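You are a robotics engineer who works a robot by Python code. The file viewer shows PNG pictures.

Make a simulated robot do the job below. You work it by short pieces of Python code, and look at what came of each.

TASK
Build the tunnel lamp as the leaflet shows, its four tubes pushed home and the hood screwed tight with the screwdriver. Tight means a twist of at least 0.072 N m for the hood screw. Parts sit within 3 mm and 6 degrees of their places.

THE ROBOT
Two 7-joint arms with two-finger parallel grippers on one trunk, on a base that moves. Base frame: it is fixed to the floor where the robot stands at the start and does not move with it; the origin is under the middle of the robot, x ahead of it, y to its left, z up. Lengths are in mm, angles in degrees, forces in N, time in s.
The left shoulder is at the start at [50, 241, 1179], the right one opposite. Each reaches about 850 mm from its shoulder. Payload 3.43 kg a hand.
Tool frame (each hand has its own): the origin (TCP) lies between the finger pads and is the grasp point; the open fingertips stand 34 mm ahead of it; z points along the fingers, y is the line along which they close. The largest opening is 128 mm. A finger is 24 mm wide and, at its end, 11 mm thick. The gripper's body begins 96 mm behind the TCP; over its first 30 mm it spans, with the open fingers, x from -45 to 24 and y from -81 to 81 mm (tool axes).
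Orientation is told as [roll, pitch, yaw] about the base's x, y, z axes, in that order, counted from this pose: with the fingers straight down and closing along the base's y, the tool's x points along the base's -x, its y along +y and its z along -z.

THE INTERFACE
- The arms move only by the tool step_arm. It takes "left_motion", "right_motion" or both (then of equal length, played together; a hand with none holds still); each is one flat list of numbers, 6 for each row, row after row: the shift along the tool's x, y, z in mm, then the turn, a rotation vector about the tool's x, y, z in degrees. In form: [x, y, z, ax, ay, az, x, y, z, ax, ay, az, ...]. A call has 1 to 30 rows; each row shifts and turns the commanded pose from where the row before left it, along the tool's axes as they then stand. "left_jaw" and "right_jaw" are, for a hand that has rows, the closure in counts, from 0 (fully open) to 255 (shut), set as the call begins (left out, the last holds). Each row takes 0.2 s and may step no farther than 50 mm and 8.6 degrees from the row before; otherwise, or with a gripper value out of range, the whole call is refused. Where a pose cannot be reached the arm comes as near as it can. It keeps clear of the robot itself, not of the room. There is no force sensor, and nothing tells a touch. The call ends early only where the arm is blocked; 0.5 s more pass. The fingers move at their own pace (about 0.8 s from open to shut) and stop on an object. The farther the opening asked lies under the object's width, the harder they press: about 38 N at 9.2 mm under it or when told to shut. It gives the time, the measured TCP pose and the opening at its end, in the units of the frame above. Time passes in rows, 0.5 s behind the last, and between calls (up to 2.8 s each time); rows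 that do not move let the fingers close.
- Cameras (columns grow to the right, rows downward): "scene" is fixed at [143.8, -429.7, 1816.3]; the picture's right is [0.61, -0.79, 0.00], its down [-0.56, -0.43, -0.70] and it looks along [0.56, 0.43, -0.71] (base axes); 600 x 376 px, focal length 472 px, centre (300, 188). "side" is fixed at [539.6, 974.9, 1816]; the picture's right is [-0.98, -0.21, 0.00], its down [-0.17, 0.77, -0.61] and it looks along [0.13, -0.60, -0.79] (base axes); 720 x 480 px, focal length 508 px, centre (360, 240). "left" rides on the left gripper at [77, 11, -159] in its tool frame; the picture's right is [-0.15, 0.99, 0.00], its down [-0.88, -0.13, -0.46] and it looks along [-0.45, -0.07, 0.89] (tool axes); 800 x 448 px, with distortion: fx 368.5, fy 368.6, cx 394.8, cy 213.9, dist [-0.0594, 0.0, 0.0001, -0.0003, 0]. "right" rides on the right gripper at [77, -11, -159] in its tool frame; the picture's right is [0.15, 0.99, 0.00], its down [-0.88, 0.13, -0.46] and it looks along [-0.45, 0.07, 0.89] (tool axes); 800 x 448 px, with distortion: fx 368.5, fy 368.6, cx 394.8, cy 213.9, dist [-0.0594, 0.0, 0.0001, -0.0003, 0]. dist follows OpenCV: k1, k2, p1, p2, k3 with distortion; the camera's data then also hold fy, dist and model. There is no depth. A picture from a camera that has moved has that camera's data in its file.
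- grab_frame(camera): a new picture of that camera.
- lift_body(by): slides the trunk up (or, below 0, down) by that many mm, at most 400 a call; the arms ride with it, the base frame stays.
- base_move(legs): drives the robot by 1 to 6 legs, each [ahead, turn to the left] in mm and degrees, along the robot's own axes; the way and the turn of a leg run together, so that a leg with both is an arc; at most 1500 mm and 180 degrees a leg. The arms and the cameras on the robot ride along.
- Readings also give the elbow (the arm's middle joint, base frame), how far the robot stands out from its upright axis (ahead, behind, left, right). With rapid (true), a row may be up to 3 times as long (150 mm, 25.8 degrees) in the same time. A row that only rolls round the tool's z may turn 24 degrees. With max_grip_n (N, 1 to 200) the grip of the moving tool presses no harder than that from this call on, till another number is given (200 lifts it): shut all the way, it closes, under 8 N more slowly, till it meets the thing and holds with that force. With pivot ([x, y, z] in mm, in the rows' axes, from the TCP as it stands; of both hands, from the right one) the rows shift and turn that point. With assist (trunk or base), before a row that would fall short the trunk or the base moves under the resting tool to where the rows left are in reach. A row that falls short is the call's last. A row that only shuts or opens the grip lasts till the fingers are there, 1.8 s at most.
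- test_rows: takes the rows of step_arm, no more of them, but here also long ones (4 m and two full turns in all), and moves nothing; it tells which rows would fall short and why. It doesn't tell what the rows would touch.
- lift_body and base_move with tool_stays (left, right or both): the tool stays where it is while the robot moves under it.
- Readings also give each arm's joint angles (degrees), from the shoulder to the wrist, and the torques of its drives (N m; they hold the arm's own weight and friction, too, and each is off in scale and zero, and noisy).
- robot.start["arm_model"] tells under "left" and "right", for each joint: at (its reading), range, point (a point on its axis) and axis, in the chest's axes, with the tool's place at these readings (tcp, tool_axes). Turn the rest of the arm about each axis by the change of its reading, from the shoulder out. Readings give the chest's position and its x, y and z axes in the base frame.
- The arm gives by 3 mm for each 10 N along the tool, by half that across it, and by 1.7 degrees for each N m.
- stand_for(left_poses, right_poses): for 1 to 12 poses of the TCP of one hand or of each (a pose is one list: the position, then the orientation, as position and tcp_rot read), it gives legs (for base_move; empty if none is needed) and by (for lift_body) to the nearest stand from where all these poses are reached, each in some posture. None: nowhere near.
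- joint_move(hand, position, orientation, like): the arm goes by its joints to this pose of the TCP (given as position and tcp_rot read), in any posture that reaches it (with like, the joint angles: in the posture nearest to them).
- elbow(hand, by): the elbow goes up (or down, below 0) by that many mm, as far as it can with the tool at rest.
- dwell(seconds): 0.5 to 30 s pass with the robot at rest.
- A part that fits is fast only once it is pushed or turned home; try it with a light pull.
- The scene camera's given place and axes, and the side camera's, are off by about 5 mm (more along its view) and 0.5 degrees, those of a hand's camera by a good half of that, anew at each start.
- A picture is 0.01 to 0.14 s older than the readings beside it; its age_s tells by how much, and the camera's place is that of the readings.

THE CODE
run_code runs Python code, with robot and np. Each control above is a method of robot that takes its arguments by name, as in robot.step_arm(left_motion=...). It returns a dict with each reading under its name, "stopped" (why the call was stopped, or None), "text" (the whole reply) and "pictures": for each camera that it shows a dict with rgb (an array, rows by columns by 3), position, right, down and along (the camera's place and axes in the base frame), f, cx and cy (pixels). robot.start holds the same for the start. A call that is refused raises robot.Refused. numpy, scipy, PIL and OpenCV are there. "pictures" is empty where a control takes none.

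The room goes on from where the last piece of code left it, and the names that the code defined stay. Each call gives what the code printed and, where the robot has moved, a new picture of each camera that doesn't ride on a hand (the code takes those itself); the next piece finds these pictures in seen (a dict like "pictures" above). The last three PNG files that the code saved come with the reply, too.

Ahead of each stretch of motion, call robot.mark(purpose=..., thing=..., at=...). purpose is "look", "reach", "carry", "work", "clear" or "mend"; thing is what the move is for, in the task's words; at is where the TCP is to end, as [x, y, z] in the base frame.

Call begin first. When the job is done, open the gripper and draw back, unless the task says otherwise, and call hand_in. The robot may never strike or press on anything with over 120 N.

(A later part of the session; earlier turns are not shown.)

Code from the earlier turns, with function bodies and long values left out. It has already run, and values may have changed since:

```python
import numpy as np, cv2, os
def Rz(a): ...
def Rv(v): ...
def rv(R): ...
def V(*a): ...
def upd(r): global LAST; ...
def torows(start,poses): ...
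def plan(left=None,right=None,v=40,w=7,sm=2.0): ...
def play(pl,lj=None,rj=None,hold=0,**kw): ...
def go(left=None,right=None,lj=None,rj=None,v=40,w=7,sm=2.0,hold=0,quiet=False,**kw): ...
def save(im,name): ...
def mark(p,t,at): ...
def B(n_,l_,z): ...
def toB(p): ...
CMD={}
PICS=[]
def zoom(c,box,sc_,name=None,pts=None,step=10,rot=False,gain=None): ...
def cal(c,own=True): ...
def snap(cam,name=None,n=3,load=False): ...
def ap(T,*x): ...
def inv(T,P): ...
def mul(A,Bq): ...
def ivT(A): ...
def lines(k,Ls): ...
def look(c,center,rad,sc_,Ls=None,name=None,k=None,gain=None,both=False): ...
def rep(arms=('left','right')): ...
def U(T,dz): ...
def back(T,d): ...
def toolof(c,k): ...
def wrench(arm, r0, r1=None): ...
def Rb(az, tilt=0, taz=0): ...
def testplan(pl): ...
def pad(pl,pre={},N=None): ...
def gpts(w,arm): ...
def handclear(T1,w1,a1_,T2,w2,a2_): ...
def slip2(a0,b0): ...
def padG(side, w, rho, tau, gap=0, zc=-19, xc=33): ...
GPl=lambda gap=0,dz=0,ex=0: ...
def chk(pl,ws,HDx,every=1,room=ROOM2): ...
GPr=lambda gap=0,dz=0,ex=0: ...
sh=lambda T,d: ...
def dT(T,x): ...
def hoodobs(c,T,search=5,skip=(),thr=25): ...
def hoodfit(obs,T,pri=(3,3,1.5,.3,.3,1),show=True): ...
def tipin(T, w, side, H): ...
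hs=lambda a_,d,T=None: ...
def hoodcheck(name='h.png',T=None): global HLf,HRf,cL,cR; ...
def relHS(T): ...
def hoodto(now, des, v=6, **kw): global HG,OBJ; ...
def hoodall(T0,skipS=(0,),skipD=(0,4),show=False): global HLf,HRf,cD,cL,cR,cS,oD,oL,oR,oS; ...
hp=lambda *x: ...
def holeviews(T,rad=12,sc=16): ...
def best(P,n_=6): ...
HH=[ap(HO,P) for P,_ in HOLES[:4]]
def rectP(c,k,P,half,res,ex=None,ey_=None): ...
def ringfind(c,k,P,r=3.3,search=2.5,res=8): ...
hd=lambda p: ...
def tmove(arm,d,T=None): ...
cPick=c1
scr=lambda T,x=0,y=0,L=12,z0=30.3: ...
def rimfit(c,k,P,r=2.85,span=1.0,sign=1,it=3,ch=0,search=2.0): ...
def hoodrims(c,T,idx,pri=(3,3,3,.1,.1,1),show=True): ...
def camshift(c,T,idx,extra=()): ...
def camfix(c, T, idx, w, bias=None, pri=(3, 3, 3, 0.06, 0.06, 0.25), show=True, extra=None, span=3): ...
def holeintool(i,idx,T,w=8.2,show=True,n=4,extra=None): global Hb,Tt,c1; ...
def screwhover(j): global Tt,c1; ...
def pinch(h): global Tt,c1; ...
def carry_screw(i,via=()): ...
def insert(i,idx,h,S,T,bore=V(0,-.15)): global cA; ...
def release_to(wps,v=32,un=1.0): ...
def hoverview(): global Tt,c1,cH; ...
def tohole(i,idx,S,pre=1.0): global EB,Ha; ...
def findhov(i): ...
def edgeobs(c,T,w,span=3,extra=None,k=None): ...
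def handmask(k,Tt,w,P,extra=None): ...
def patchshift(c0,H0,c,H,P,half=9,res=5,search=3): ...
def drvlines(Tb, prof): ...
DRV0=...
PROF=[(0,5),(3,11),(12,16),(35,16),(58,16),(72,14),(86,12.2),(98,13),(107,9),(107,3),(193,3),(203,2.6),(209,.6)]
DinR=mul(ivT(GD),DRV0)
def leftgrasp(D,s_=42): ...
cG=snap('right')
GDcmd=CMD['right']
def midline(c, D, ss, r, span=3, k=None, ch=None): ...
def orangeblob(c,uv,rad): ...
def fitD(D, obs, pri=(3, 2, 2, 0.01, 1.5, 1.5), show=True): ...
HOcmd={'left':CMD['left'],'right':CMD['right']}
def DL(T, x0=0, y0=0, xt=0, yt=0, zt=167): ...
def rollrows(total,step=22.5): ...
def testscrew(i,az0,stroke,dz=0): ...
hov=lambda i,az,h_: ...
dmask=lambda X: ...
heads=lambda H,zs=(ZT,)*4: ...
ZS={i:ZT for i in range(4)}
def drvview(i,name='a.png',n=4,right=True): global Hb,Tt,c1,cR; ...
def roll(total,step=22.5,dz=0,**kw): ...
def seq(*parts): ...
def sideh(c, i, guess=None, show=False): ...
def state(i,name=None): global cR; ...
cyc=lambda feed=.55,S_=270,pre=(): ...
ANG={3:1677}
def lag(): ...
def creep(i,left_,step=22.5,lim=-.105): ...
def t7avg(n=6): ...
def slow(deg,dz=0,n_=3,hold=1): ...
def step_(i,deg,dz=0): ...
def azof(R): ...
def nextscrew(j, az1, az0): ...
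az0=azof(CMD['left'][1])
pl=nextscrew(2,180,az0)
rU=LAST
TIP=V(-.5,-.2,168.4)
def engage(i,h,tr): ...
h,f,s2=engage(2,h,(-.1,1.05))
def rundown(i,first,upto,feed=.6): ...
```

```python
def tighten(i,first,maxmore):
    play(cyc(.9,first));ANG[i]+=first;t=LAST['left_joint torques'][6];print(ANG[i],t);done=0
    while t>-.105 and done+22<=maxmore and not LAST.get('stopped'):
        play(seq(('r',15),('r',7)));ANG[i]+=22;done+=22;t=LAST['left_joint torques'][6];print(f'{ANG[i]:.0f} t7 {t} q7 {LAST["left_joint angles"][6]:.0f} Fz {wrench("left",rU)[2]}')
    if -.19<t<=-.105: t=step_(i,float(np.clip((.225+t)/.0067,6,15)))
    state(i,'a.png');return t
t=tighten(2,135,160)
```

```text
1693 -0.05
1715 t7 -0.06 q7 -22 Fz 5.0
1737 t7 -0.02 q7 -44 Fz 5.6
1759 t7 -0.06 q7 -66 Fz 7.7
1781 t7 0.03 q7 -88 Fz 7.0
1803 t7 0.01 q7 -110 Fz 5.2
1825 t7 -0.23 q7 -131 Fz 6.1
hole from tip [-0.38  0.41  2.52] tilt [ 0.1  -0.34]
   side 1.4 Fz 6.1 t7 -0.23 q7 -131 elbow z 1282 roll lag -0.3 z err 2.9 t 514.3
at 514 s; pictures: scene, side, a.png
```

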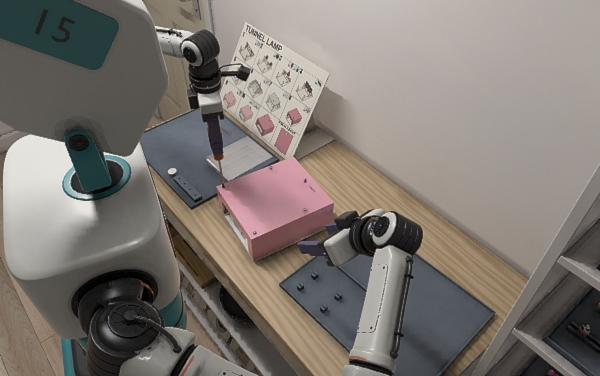

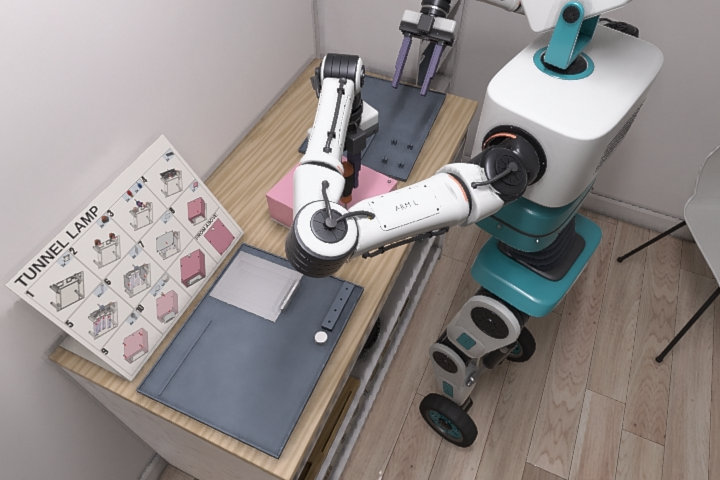

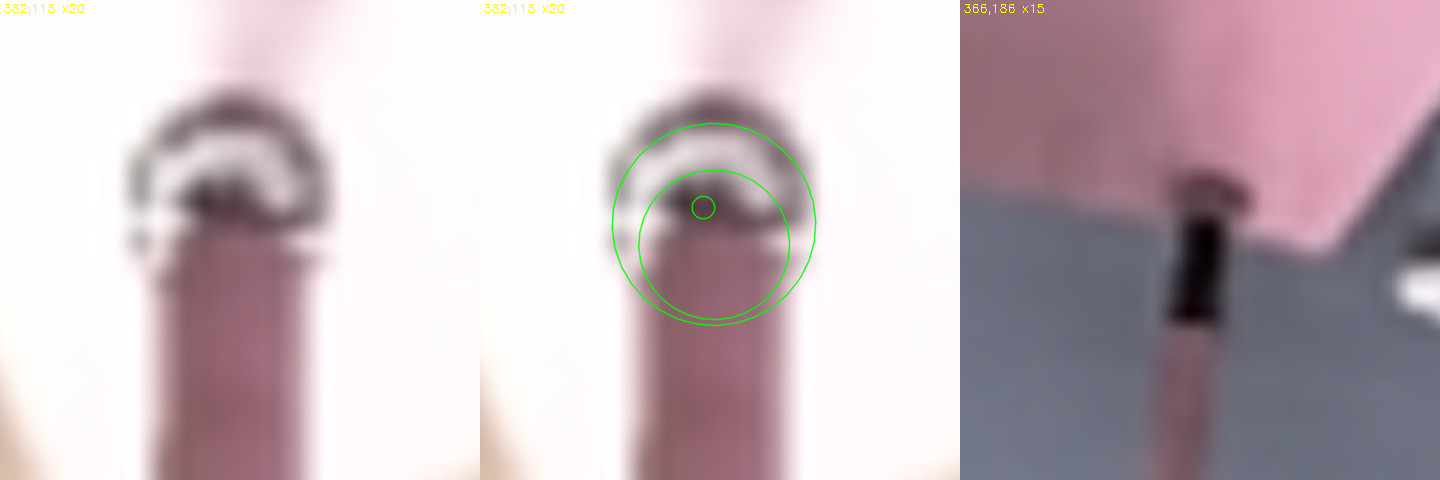

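```python
ZS[2]=3.7
az0=azof(CMD['left'][1]);print(az0)
pl=nextscrew(0,180,az0)
mark('carry','screwdriver',pl['left'][-1][0])
play(pl);rep(('left',));rU=LAST
h=drvview(0)
```

```text
-24.99999999999999
L [ 781.3  411.3 1109.6] w 29.2 err [-1.2 -0.9  0.8] [ 0.1 -0.2  0.1] q [ 125   53 -117   97  110  -90   54] elb [ 590  642 1339] t 520.2
hole from tip [-0.03  0.57 15.51] tilt [0.02 0.21]
at 520 s; pictures: scene, side, a.png
```

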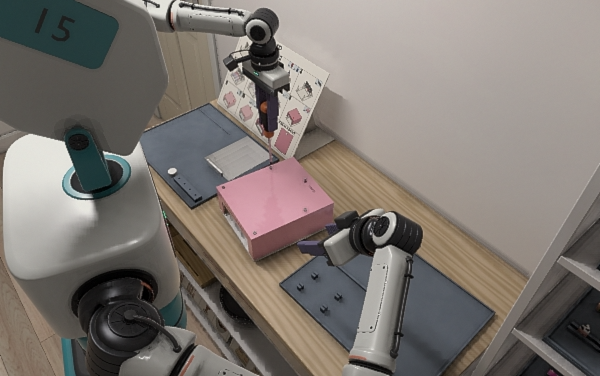

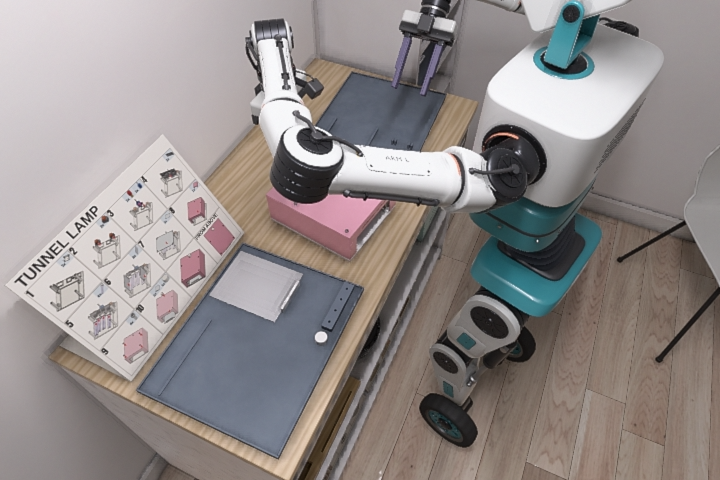

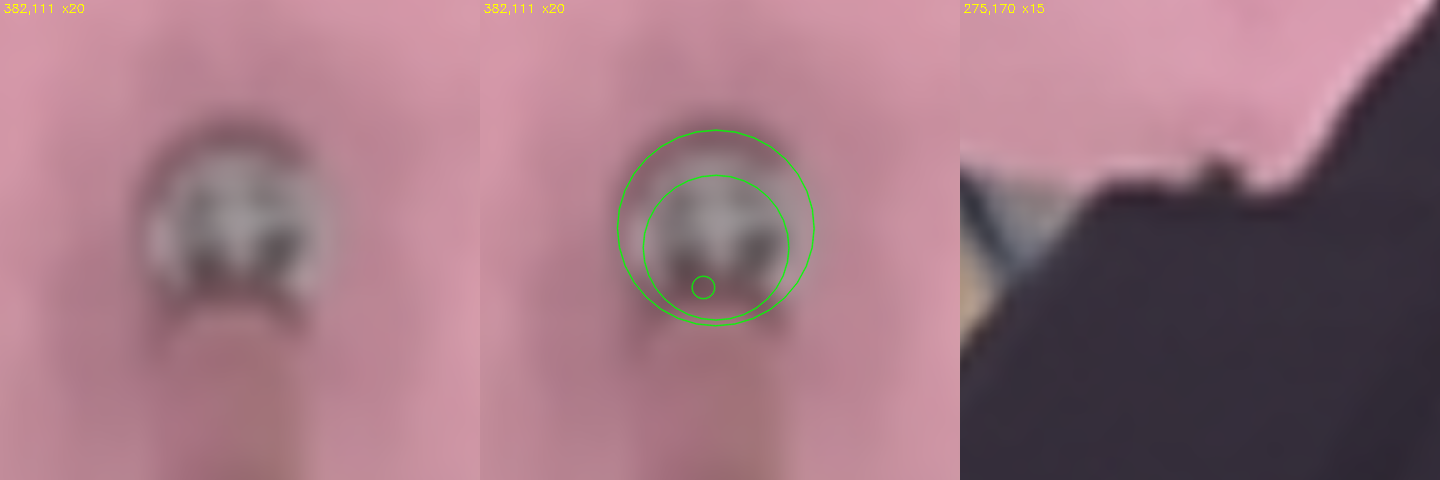

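```python
mark('work','hood screw',HH[0]+V(0,0,174))
h,f,s2=engage(0,h,(.15,.5))
if h[2]<7.3 and np.hypot(*h[:2])<.9:
    print(rundown(0,200,1560));drvview(0)
```

```text
hole from tip [-0.11  0.48  6.86] tilt [0.16 0.21]
   side 8.05 Fz 6.5 t7 0.04 q7 54 elbow z 1334 roll lag -0.0 z err 3.6 t 521.1
hole from tip [0.16 0.16 6.01] tilt [-0.11  0.03]
   side 14.05 Fz 5.9 t7 -0.05 q7 -144 elbow z 1305 roll lag 0.0 z err 3.8 t 523.6
470 hole from tip [0.04 0.18 5.49] tilt [0.25 0.01]
   side -0.05 Fz 6.1 t7 -0.04 q7 -144 elbow z 1305 roll lag -0.0 z err 3.9 t 529.7
740 hole from tip [-0.    0.24  4.7 ] tilt [ 0.05 -0.  ]
   side 0.3 Fz 4.0 t7 -0.05 q7 -144 elbow z 1305 roll lag -0.0 z err 4.6 t 536.0
1010 hole from tip [-0.02  0.19  4.2 ] tilt [ 0.17 -0.01]
   side 9.9 Fz 5.6 t7 -0.07 q7 -144 elbow z 1305 roll lag -0.0 z err 2.8 t 542.0
1280 hole from tip [0.03 0.16 3.74] tilt [ 0.11 -0.25]
   side -1.15 Fz 5.9 t7 0.04 q7 -144 elbow z 1302 roll lag -0.1 z err 4.5 t 548.0
1550 hole from tip [0.04 0.2  3.19] tilt [-0.03 -0.35]
   side 1.15 Fz 6.3 t7 -0.06 q7 -144 elbow z 1303 roll lag -0.2 z err 4.0 t 553.9
True
hole from tip [0.03 0.24 3.16] tilt [-0.03 -0.35]
at 554 s; pictures: scene, side, a.png
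```

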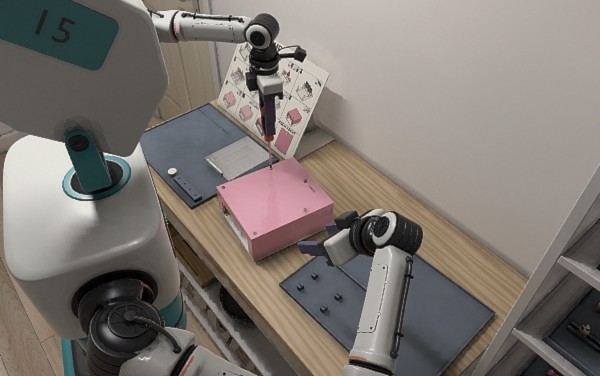

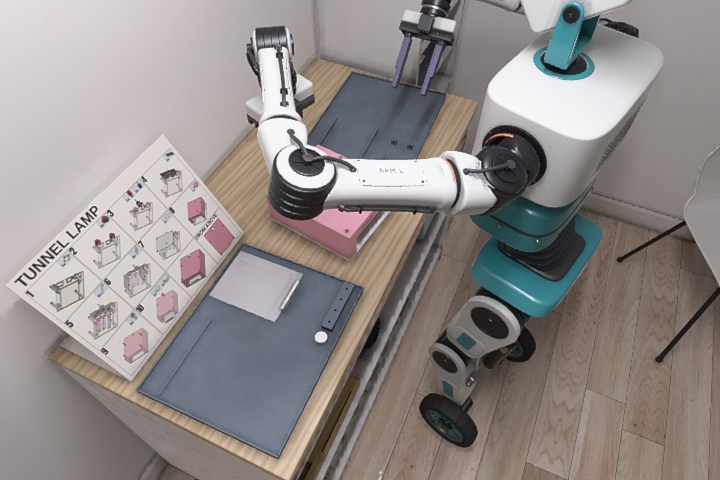

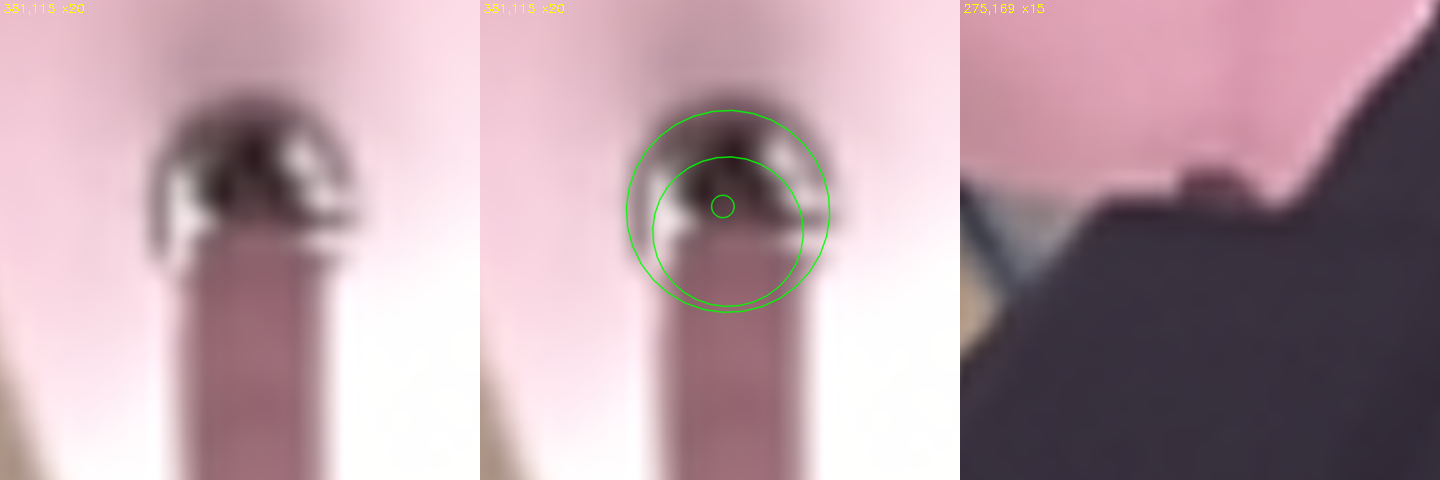

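```python
t=tighten(0,210,70)
```

```text
1760 -0.05
1782 t7 -0.05 q7 -106 Fz 5.2
1804 t7 -0.09 q7 -128 Fz 5.6
1826 t7 -0.24 q7 -149 Fz 5.9
hole from tip [-0.08  0.18  2.63] tilt [-0.29 -0.23]
   side 4.55 Fz 5.9 t7 -0.24 q7 -149 elbow z 1306 roll lag -0.5 z err 4.6 t 561.7
at 562 s; pictures: scene, side, a.png
```

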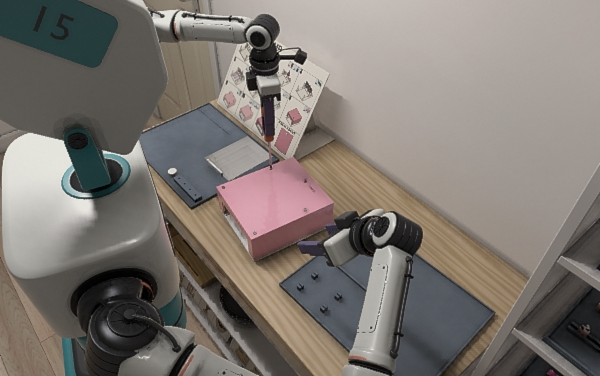

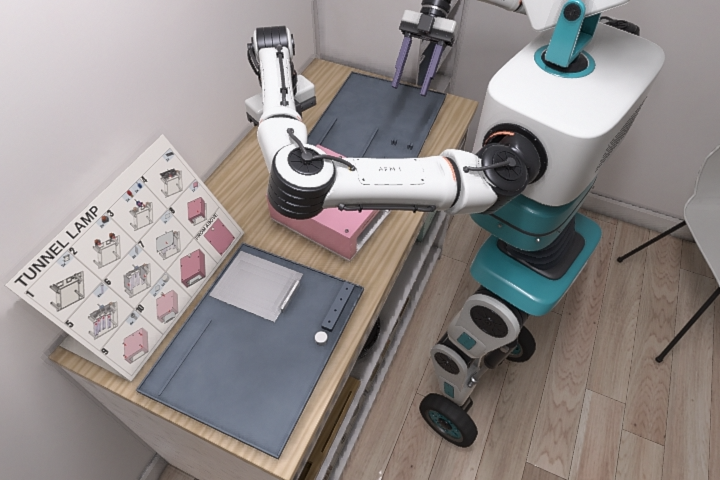

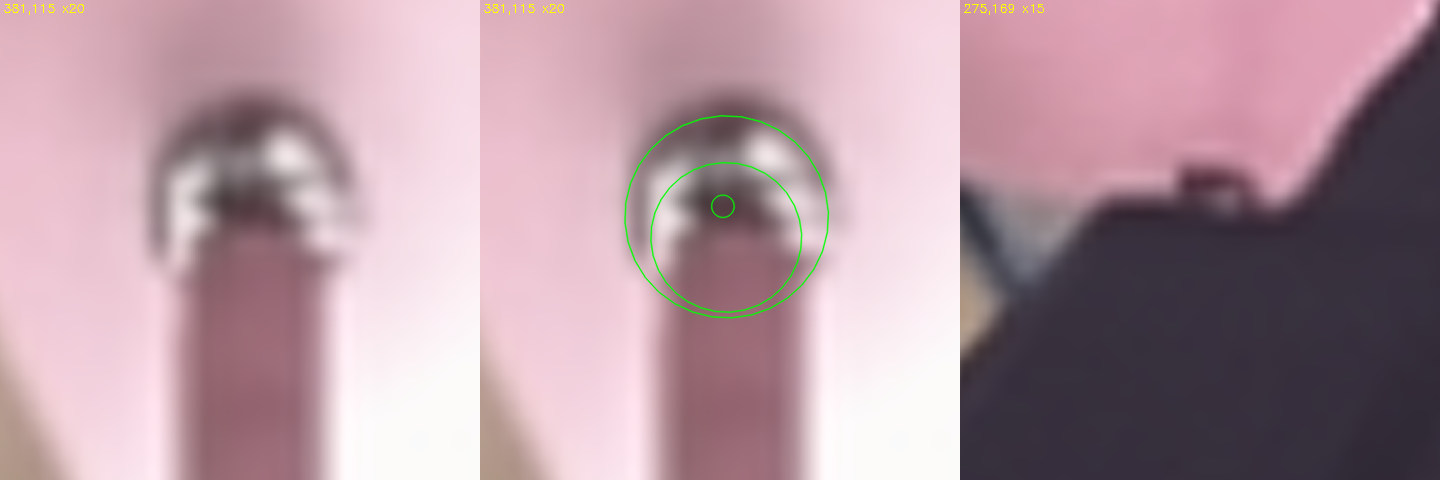

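```python
ZS[0]=3.7
az0=azof(CMD['left'][1]);print(az0)
pl=nextscrew(1,180,az0)
mark('carry','screwdriver',pl['left'][-1][0])
play(pl);rep(('left',));rU=LAST
h=drvview(1)
```

```text
-26.00000000000008
L [ 754.4  228.  1109. ] w 29.2 err [-1.1 -2.1  0.2] [0.  0.  0.2] q [ 127   23 -122   88  125  -78   67] elb [ 625  491 1399] t 567.5
hole from tip [-1.07  2.48 14.89] tilt [0.02 0.02]
at 567 s; pictures: scene, side, a.png
```

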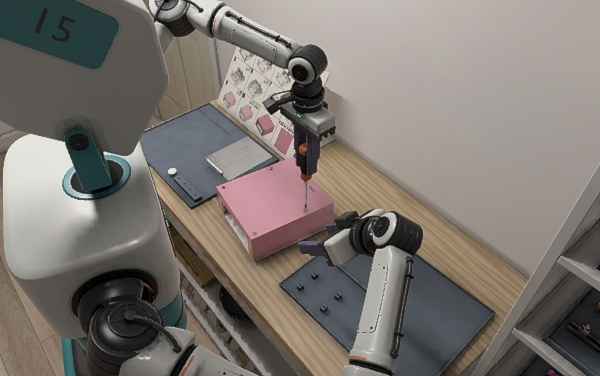

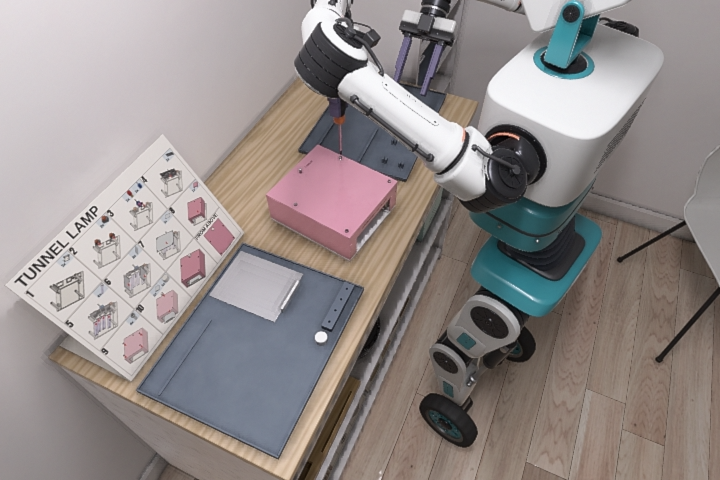

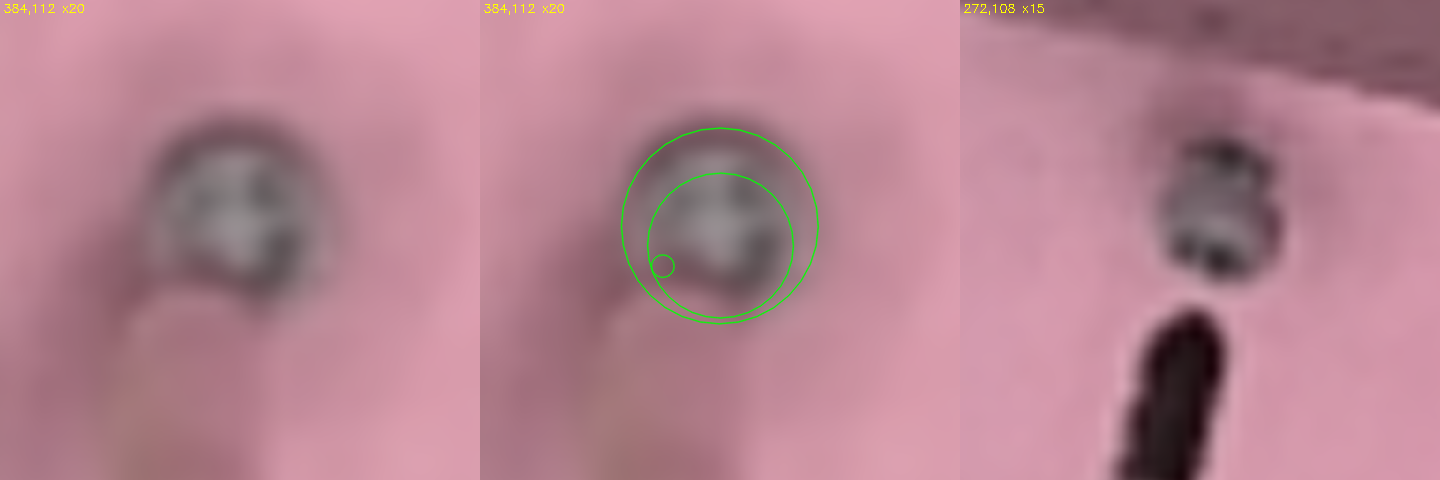

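```python
mark('work','hood screw',HH[1]+V(0,0,174))
play({'left':[tmove('left',(-.6,1.6,1.5)),tmove('left',(-.85,2.3,4))]});h=drvview(1,name=None)
if np.hypot(*h[:2])<1.6:
    h,f,s2=engage(1,h,h[:2]*.9)
    if h[2]<7.3 and np.hypot(*h[:2])<.9:
        print(rundown(1,210,1560));drvview(1)
```

```text
hole from tip [-0.29 -1.   11.07] tilt [-0.11  0.02]
hole from tip [-0.89  0.31  6.24] tilt [ 0.11 -0.17]
   side 5.3 Fz 7.4 t7 0.04 q7 67 elbow z 1392 roll lag 0.0 z err 4.1 t 569.3
at 569 s; pictures: scene, side, a.png
```

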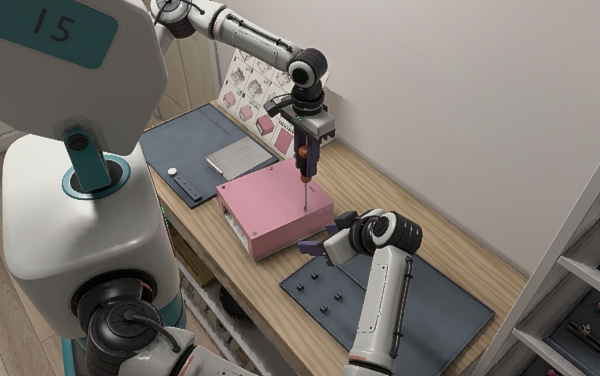

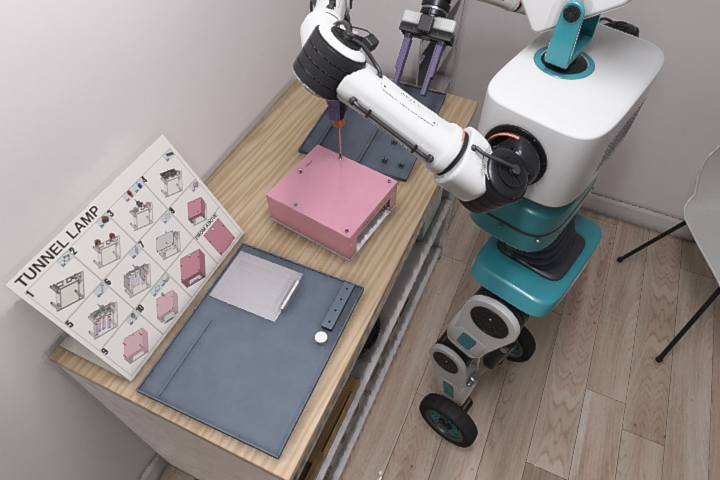

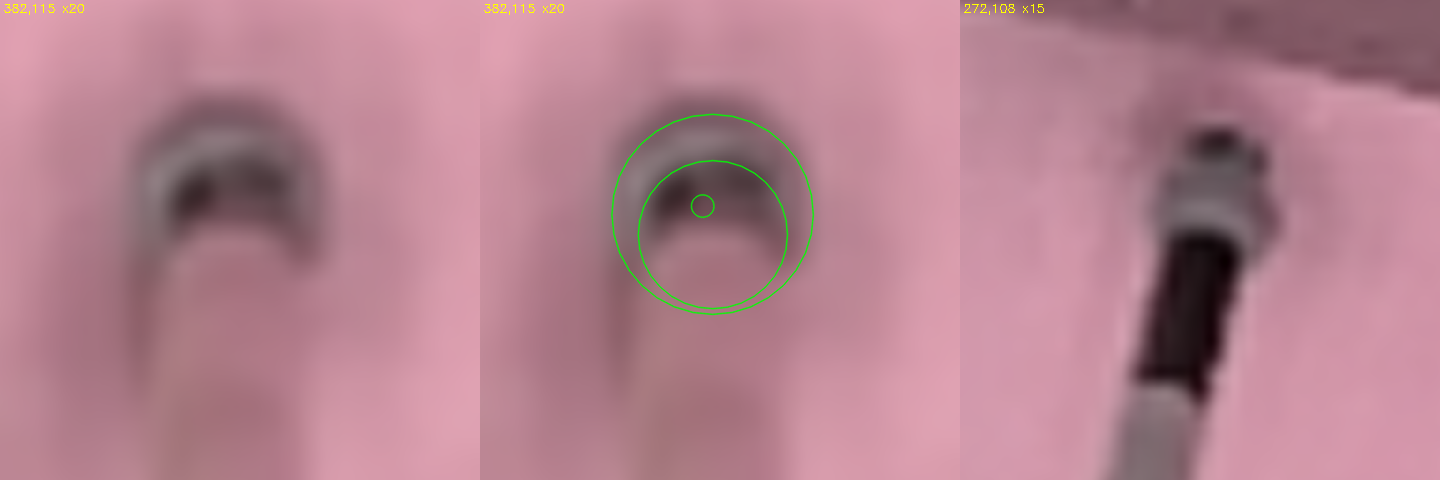

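```python
print(rundown(1,210,1560));drvview(1)
```

```text
hole from tip [ 0.11 -0.06  6.29] tilt [ 0.31 -0.11]
   side 4.9 Fz 3.9 t7 -0.04 q7 -136 elbow z 1323 roll lag 0.0 z err 4.2 t 571.8
480 hole from tip [0.09 0.15 5.1 ] tilt [ 0.26 -0.3 ]
   side 4.35 Fz 3.9 t7 -0.05 q7 -135 elbow z 1310 roll lag -0.3 z err 4.6 t 577.7
750 hole from tip [ 0.1  -0.04  4.84] tilt [ 0.2  -0.05]
   side 3.6 Fz 5.2 t7 -0.04 q7 -135 elbow z 1311 roll lag -0.1 z err 4.5 t 584.0
1020 hole from tip [0.02 0.03 4.09] tilt [ 0.38 -0.11]
   side 2.85 Fz 5.4 t7 -0.08 q7 -135 elbow z 1313 roll lag 0.1 z err 3.7 t 590.2
1290 hole from tip [ 0.03 -0.05  3.77] tilt [ 0.33 -0.06]
   side 2.35 Fz 3.5 t7 -0.06 q7 -135 elbow z 1315 roll lag 0.1 z err 4.2 t 596.4
1560 hole from tip [-0.07  0.03  2.93] tilt [ 0.23 -0.09]
   side 1.6 Fz 5.0 t7 0.03 q7 -135 elbow z 1310 roll lag -0.3 z err 3.8 t 602.4
True
hole from tip [-0.04  0.05  2.88] tilt [ 0.23 -0.09]
at 602 s; pictures: scene, side, a.png
```

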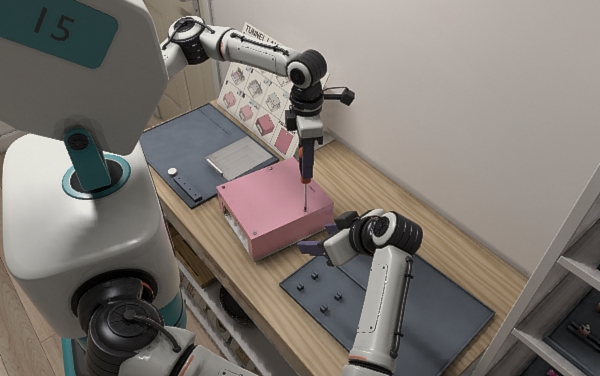

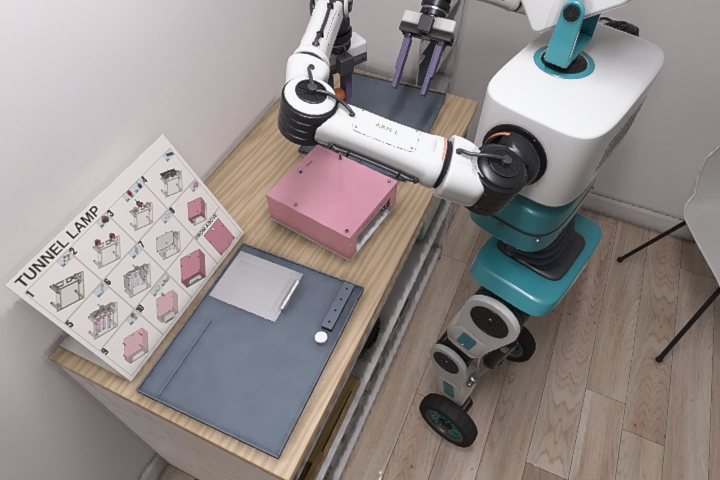

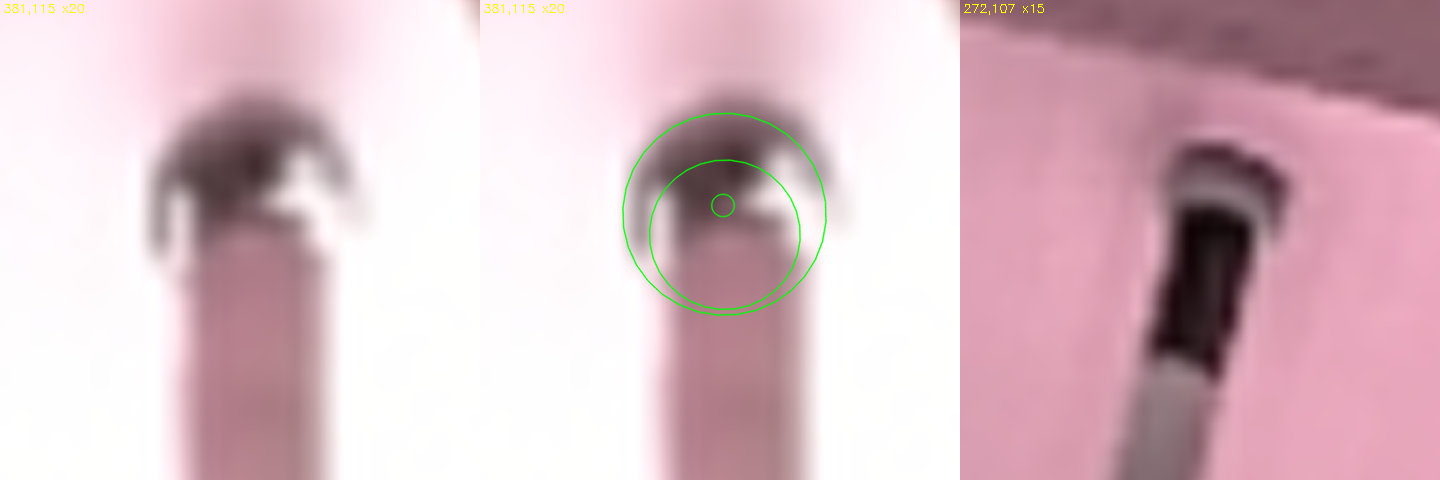

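```python
t=tighten(1,200,90)
```

```text
1760 -0.06
1782 t7 -0.07 q7 -88 Fz 4.8
1804 t7 -0.04 q7 -109 Fz 4.9
1826 t7 -0.12 q7 -131 Fz 5.3
1841 t7 -0.35 lag -0.5 Fz 4.8 q7 -145 zerr 5.7
hole from tip [-0.17 -0.14  3.18] tilt [ 0.43 -0.26]
   side 1.35 Fz 4.8 t7 -0.35 q7 -145 elbow z 1305 roll lag -0.5 z err 5.7 t 611.3
at 611 s; pictures: scene, side, a.png
```

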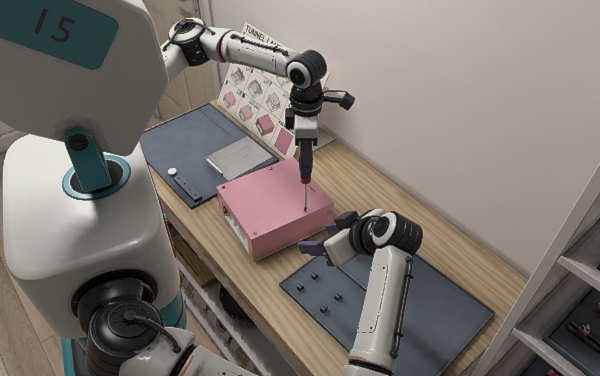

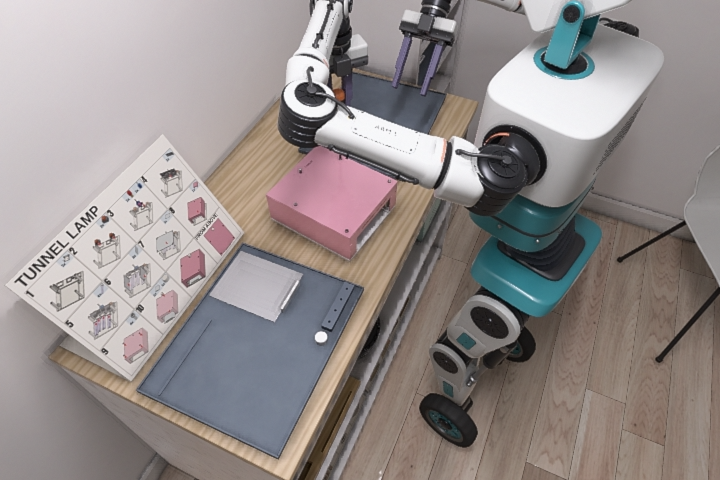

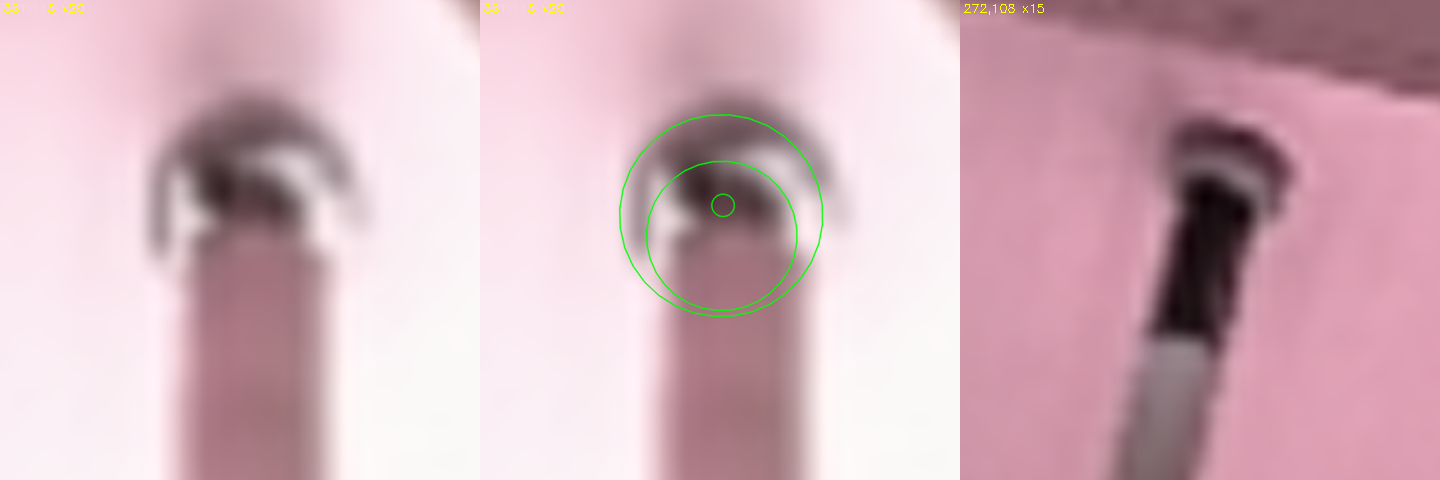

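```python
ZS[1]=3.7
HOL2=sh(HOcmd['left'],V(0,0,51.2)+B(.8,2,-.8))
T=CMD['left'];az0=azof(T[1]);print(az0)
Ta=back(HOL2,70)
N=31;ps=[U(T,5),U(T,13)]
tipA=ap(ps[-1],TIP);tipB=ap(Ta,TIP);tilt=rv(Ta[1]@Rb(180).T)
for m_ in range(1,N+1):
    t=m_/N;s=t*t*(3-2*t);u=np.clip((t-.25)/.75,0,1);u=u*u*(3-2*u);ro=min(1,t/.88)
    R=Rv(tilt*u)@Rz((180-az0)*ro)@T[1];p=tipA+(tipB-tipA)*V(*toB(V(1,1,1))*0+1)*s
    pb=toB(tipA)+(toB(tipB)-toB(tipA))*V(min(1,s*1.35),u,s);pb[2]+=26*np.sin(np.pi*min(1,t*1.15))*(1-t)
    ps.append((B(*pb)-R@TIP,R))
rows=np.array(torows(T,ps)).reshape(-1,6);print(np.linalg.norm(rows[:,:3],axis=1).max(),np.linalg.norm(rows[:,3:],axis=1).max())
from scipy.spatial import cKDTree
PR=CMD['right'][0]+gpts(63,'right')@CMD['right'][1].T;tr=cKDTree(PR)
for P in ps[::3]+[ps[-1]]:
    dp=np.array([ap(P,V(0,0,z_)) for z_ in np.linspace(60,168,12)]);print(toB(ap(P,TIP)).round(),toB(P[0]).round(),'shaft-right',round(tr.query(dp)[0].min()),'hands',handclear(P,29,'left',CMD['right'],63,'right'))
```

```text
-41.000000000000114
8.857326832395207 8.525056465571783
[756. 232. 929.] [ 757.  231. 1097.] shaft-right 171 hands 134
[755. 232. 944.] [ 755.  232. 1112.] shaft-right 168 hands 139
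[746. 232. 955.] [ 747.  232. 1124.] shaft-right 165 hands 138
[732. 232. 967.] [ 732.  232. 1136.] shaft-right 161 hands 139
[713. 221. 979.] [ 714.  228. 1147.] shaft-right 149 hands 138
[693. 196. 989.] [ 693.  218. 1156.] shaft-right 128 hands 135
[671. 162. 999.] [ 672.  204. 1162.] shaft-right 98 hands 127
[ 650.  124. 1007.] [ 651.  188. 1163.] shaft-right 70 hands 111
[ 646.   86. 1015.] [ 646.  171. 1160.] shaft-right 45 hands 98
[ 646.   55. 1021.] [ 646.  156. 1156.] shaft-right 32 hands 86
[ 646.   36. 1025.] [ 646.  145. 1153.] shaft-right 31 hands 78
[ 646.   32. 1027.] [ 646.  143. 1153.] shaft-right 31 hands 76
at 611 s; pictures: none, as the robot has not moved
```

```python
N=26;ps=[U(T,5),U(T,13)];ps+=[(ps[-1][0],Rz(23*j)@T[1]) for j in(1,2)];T2=ps[-1];a2=az0+46
for m_ in range(1,N+1):
    t=m_/N;s=t*t*(3-2*t);u=np.clip((t-.25)/.75,0,1);u=u*u*(3-2*u);ro=min(1,t/.88)
    R=Rv(tilt*u)@Rz((180-a2)*ro)@T2[1]
    pb=toB(tipA)+(toB(tipB)-toB(tipA))*V(min(1,s*1.35),u,s);pb[2]+=26*np.sin(np.pi*min(1,t*1.15))*(1-t)
    ps.append((B(*pb)-R@TIP,R))
rows=np.array(torows(T,ps)).reshape(-1,6);print(np.linalg.norm(rows[4:,3:],axis=1).max())
testplan({'left':ps})
mark('carry','screwdriver',HOL2[0])
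play({'left':ps});rep(('left',))
cR=snap('right');cL=snap('left');TtL=toolof(cL,cal(cL));TtR=toolof(cR,cal(cR))
Dq=DL(TtL,0,0,0,-.2,168.4-1.4)
want=mul(TtR,mul(ivT(toolof(cG,cal(cG))),DRV0))
print('driver in right: butt',inv(TtR,Dq[0]).round(1),'s93',inv(TtR,ap(Dq,V(93,0,0))).round(1),'tip',inv(TtR,ap(Dq,V(209,0,0))).round(1))
m=midline(cR,Dq,np.arange(120,190,10),3);print([(int(x[0]),float(x[2])) for x in m])
zoom(cR,(250,0,550,330),2.5,'a.png',pts=lines(cal(cR),drvlines(Dq,PROF)))
```

```text
8.277554250903485
every row is in reach
L [ 645.8  142.5 1155.2] w 29.2 err [-0.7 -0.4  2.3] [ 0.  -0.2 -0. ] q [ 126   43 -110  120  119  -41   84] elb [ 611  595 1361] t 617.5
driver in right: butt [-163.6    1.2   12.9] s93 [-70.8   1.2  19.1] tip [44.9  1.2 26.8]
[(120, 1.32), (130, 1.15), (140, 1.62), (150, 1.65), (160, 1.5), (170, 1.45), (180, 1.47)]
at 618 s; pictures: scene, side, a.png
```

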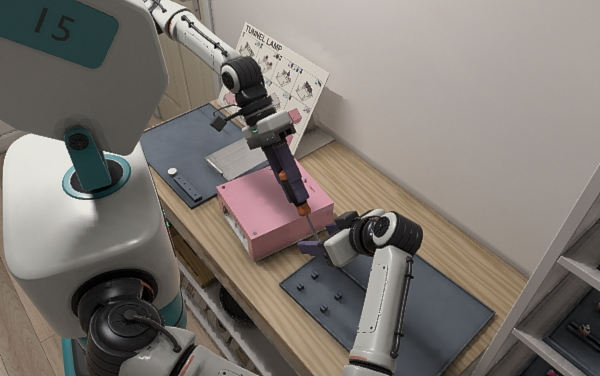

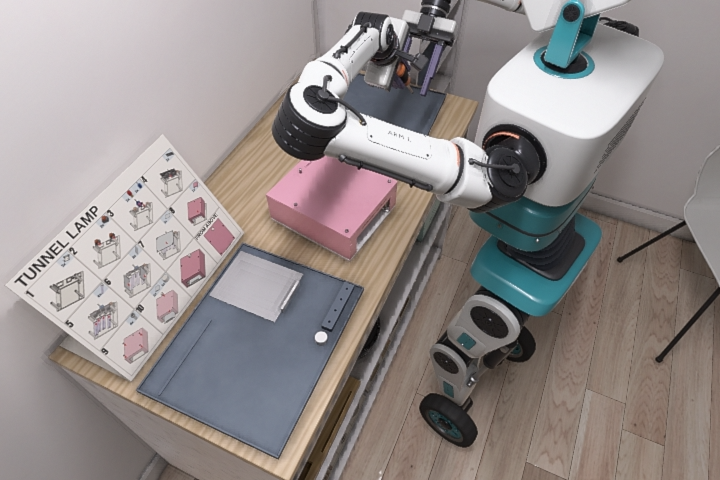

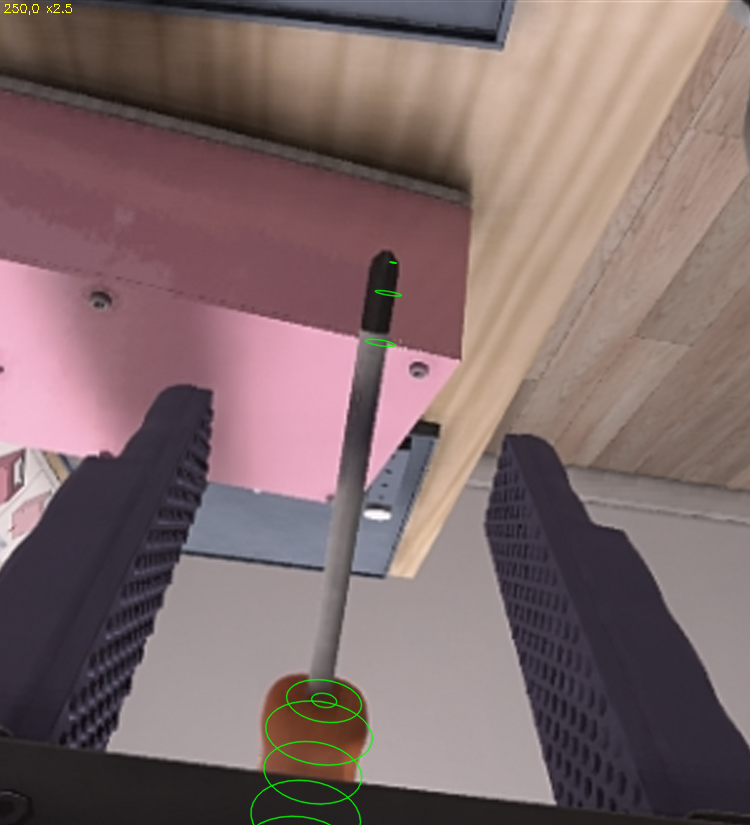

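```python
go(left=[tmove('left',(0,0,70.5))],v=20,sm=2)
cR=snap('right');cL=snap('left');TtL=toolof(cL,cal(cL));TtR=toolof(cR,cal(cR));Dq=DL(TtL,0,0,0,-.2,167.6)
print('driver in right: s93',inv(TtR,ap(Dq,V(93,0,0))).round(1),'left tips',inv(TtR,ap(TtL,V(0,0,34))).round(1))
m=midline(cR,Dq,np.arange(120,180,10),3);print([(int(x[0]),float(x[2])) for x in m])
if inv(TtR,ap(TtL,V(0,0,34)))[0]<-14:
    play({'right':[CMD['right']]*5},rj=255,max_grip_n=30);rep()
cR=snap('right',load=True);save(np.hstack([zoom(cR,(250,0,550,330),2),zoom(cG,(250,0,550,330),2)]),'a.png')
# the knob and the slide, from earlier pictures
kb=best(B(592,657,850),4);print(kb);save(np.hstack([look(PICS[i],B(592,657,850),32,6,[]) for _,i,_,_ in kb]),'b.png')
```

```text
L [ 645.9   95.4 1101.8] w 29.2 err [-0.1 -1.   1.9] [ 0.1 -0.2 -0. ] q [ 122   32 -116  117  111  -31   91] elb [ 633  539 1365] t 619.0
driver in right: s93 [ 0.   0.9 23.8] left tips [-17.6   0.9  22.7]
[(120, 0.72), (130, 0.75), (140, 0.75), (150, 0.7), (160, 0.8), (170, 0.62)]
L [ 645.9   95.6 1102. ] w 29.2 err [-0.2 -0.8  2.1] [ 0.1 -0.3 -0. ] q [ 122   32 -116  118  111  -31   91] elb [ 633  539 1365] t 621.4
R [ 646.5   44.5 1079.8] w 25.4 err [ 1.5 -0.5  1.2] [-0.1  0.1 -0.3] q [ 70  45 -59 101 114 -81 -52] elb [ 397 -267 1160] t 621.4
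[(186, 19, [449.0, 46.0], 82), (186, 20, [449.0, 46.0], 82), (191, 64, [630.0, 207.0], 58), (192, 63, [629.0, 209.0], 58)]
at 621 s; pictures: scene, side, a.png, b.png
```

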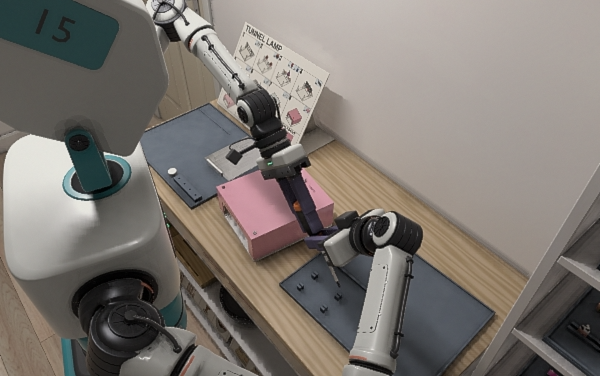

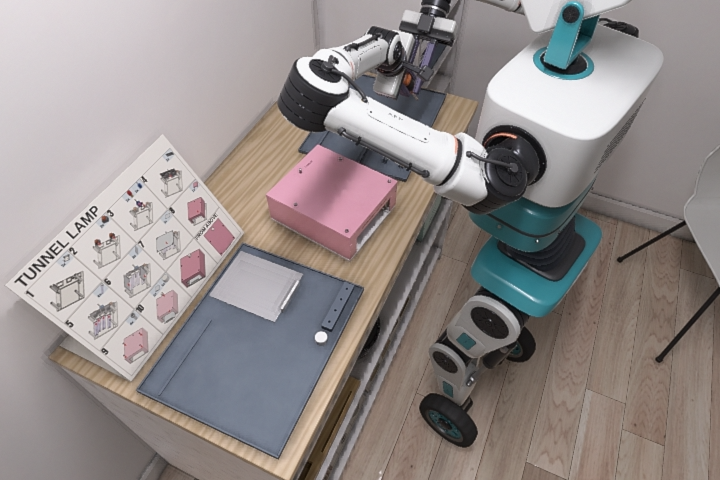

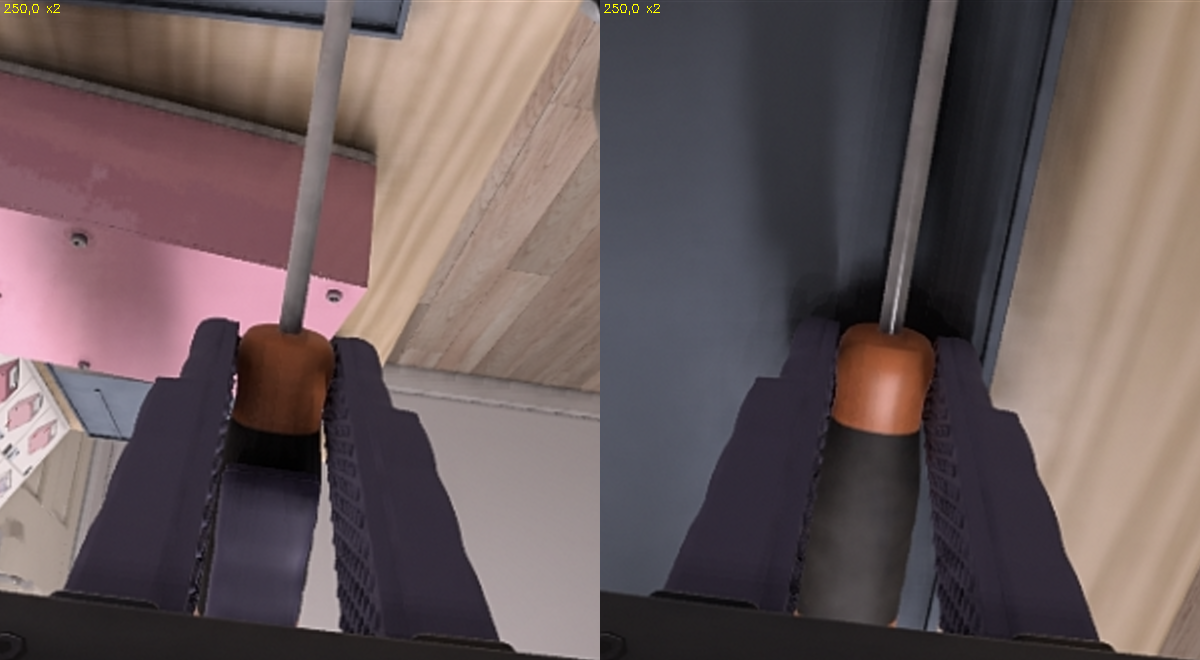

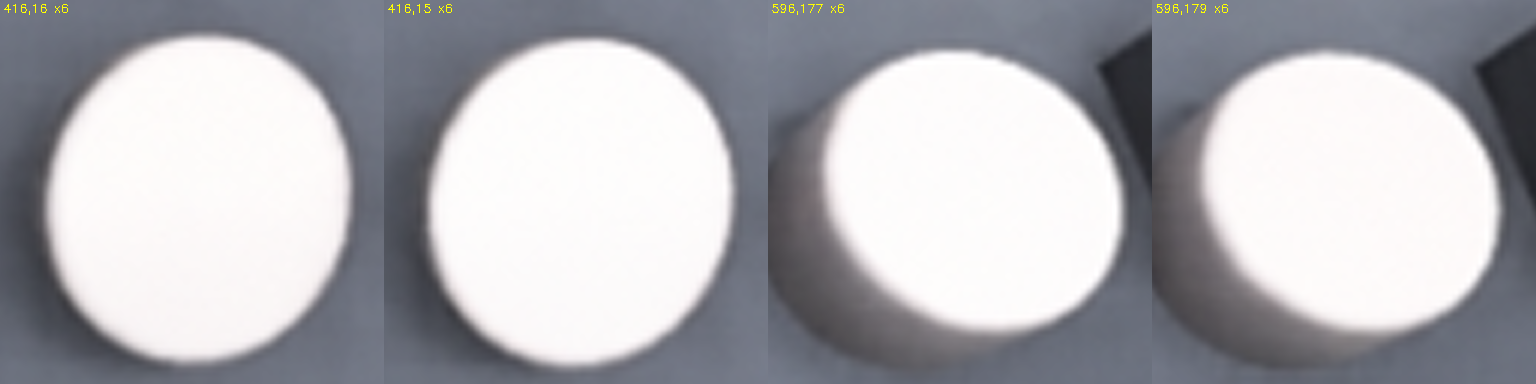

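```python
KN=B(592,657,854)
for z_ in(852,854,856):
    print(z_,[(toB(P)[:2].round(1).tolist(),round(float(r_),1)) for P,r_,e in [rimfit(PICS[i],cal(PICS[i]),V(KN[0],KN[1],z_),r=13,span=1.5,sign=-1,ch=1,search=4) for i in(19,64,62)]+[rimfit(cPick,cal(cPick),V(KN[0],KN[1],z_),r=13,span=1.5,sign=-1,ch=1,search=4)]])
Rk=Rb(-90)
Lw=[back(CMD['left'],55),back(CMD['left'],100),(B(640,380,1130),Rb(205,14,-90)),(B(600,600,1010),Rb(258)),(KN+V(0,0,80),Rb(270)),(KN+V(0,0,46),Rk,14)]
pL=plan(left=Lw,v=36,w=7,sm=2)['left']
Tm_=(B(647,-45,1000),Rv(B(1,0,0)*18)@Rb(-88.5))
pR=plan(right=[Tm_,U(GDcmd,50),(U(GDcmd,4)[0],GDcmd[1],12)],v=24,w=5.5,sm=2)['right']
pl=pad({'left':pL,'right':pR},{'left':2,'right':6});print(len(pl['left']))
for j in range(0,12): print(j,toB(pl['left'][j][0]).round(),toB(pl['right'][j][0]).round(),inv(pl['left'][j],ap(mul(pl['right'][j],DinR),V(0,0,0))).round())
testplan({a_:x[:30] for a_,x in pl.items()})
```

```text
852 [([592.6, 657.1], 12.9), ([591.5, 657.3], 12.9), ([592.2, 656.9], 12.9), ([592.3, 657.3], 12.9)]
854 [([592.5, 656.9], 12.7), ([591.1, 658.5], 12.8), ([591.5, 658.0], 12.8), ([591.5, 656.0], 12.7)]
856 [([592.4, 656.6], 12.6), ([590.7, 659.7], 12.6), ([590.9, 659.1], 12.7), ([590.7, 654.8], 12.6)]
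26
0 [ 646.   96. 1100.] [ 645.   45. 1079.] [  1.   1. -41.]
1 [ 646.   96. 1100.] [ 645.   45. 1079.] [  1.   1. -41.]
2 [ 646.  102. 1107.] [ 645.   45. 1079.] [  1.   1. -33.]
3 [ 646.  120. 1127.] [ 645.   45. 1079.] [ 1.  1. -6.]
4 [ 646.  144. 1153.] [ 645.   45. 1079.] [ 1.  0. 30.]
5 [ 646.  171. 1168.] [ 645.   45. 1079.] [  2. -12.  59.]
6 [ 645.  204. 1166.] [ 645.   41. 1075.] [  5. -43.  82.]
7 [ 644.  239. 1159.] [ 645.   27. 1063.] [ 14. -81. 111.]
8 [ 643.  274. 1152.] [ 646.   10. 1048.] [  30. -123.  141.]
9 [ 642.  309. 1145.] [ 646.   -8. 1032.] [  52. -169.  165.]
10 [ 641.  344. 1137.] [ 647.  -25. 1017.] [  82. -216.  183.]
11 [ 639.  378. 1128.] [ 647.  -42. 1001.] [ 120. -260.  195.]
every row is in reach
at 621 s; pictures: scene, side
```

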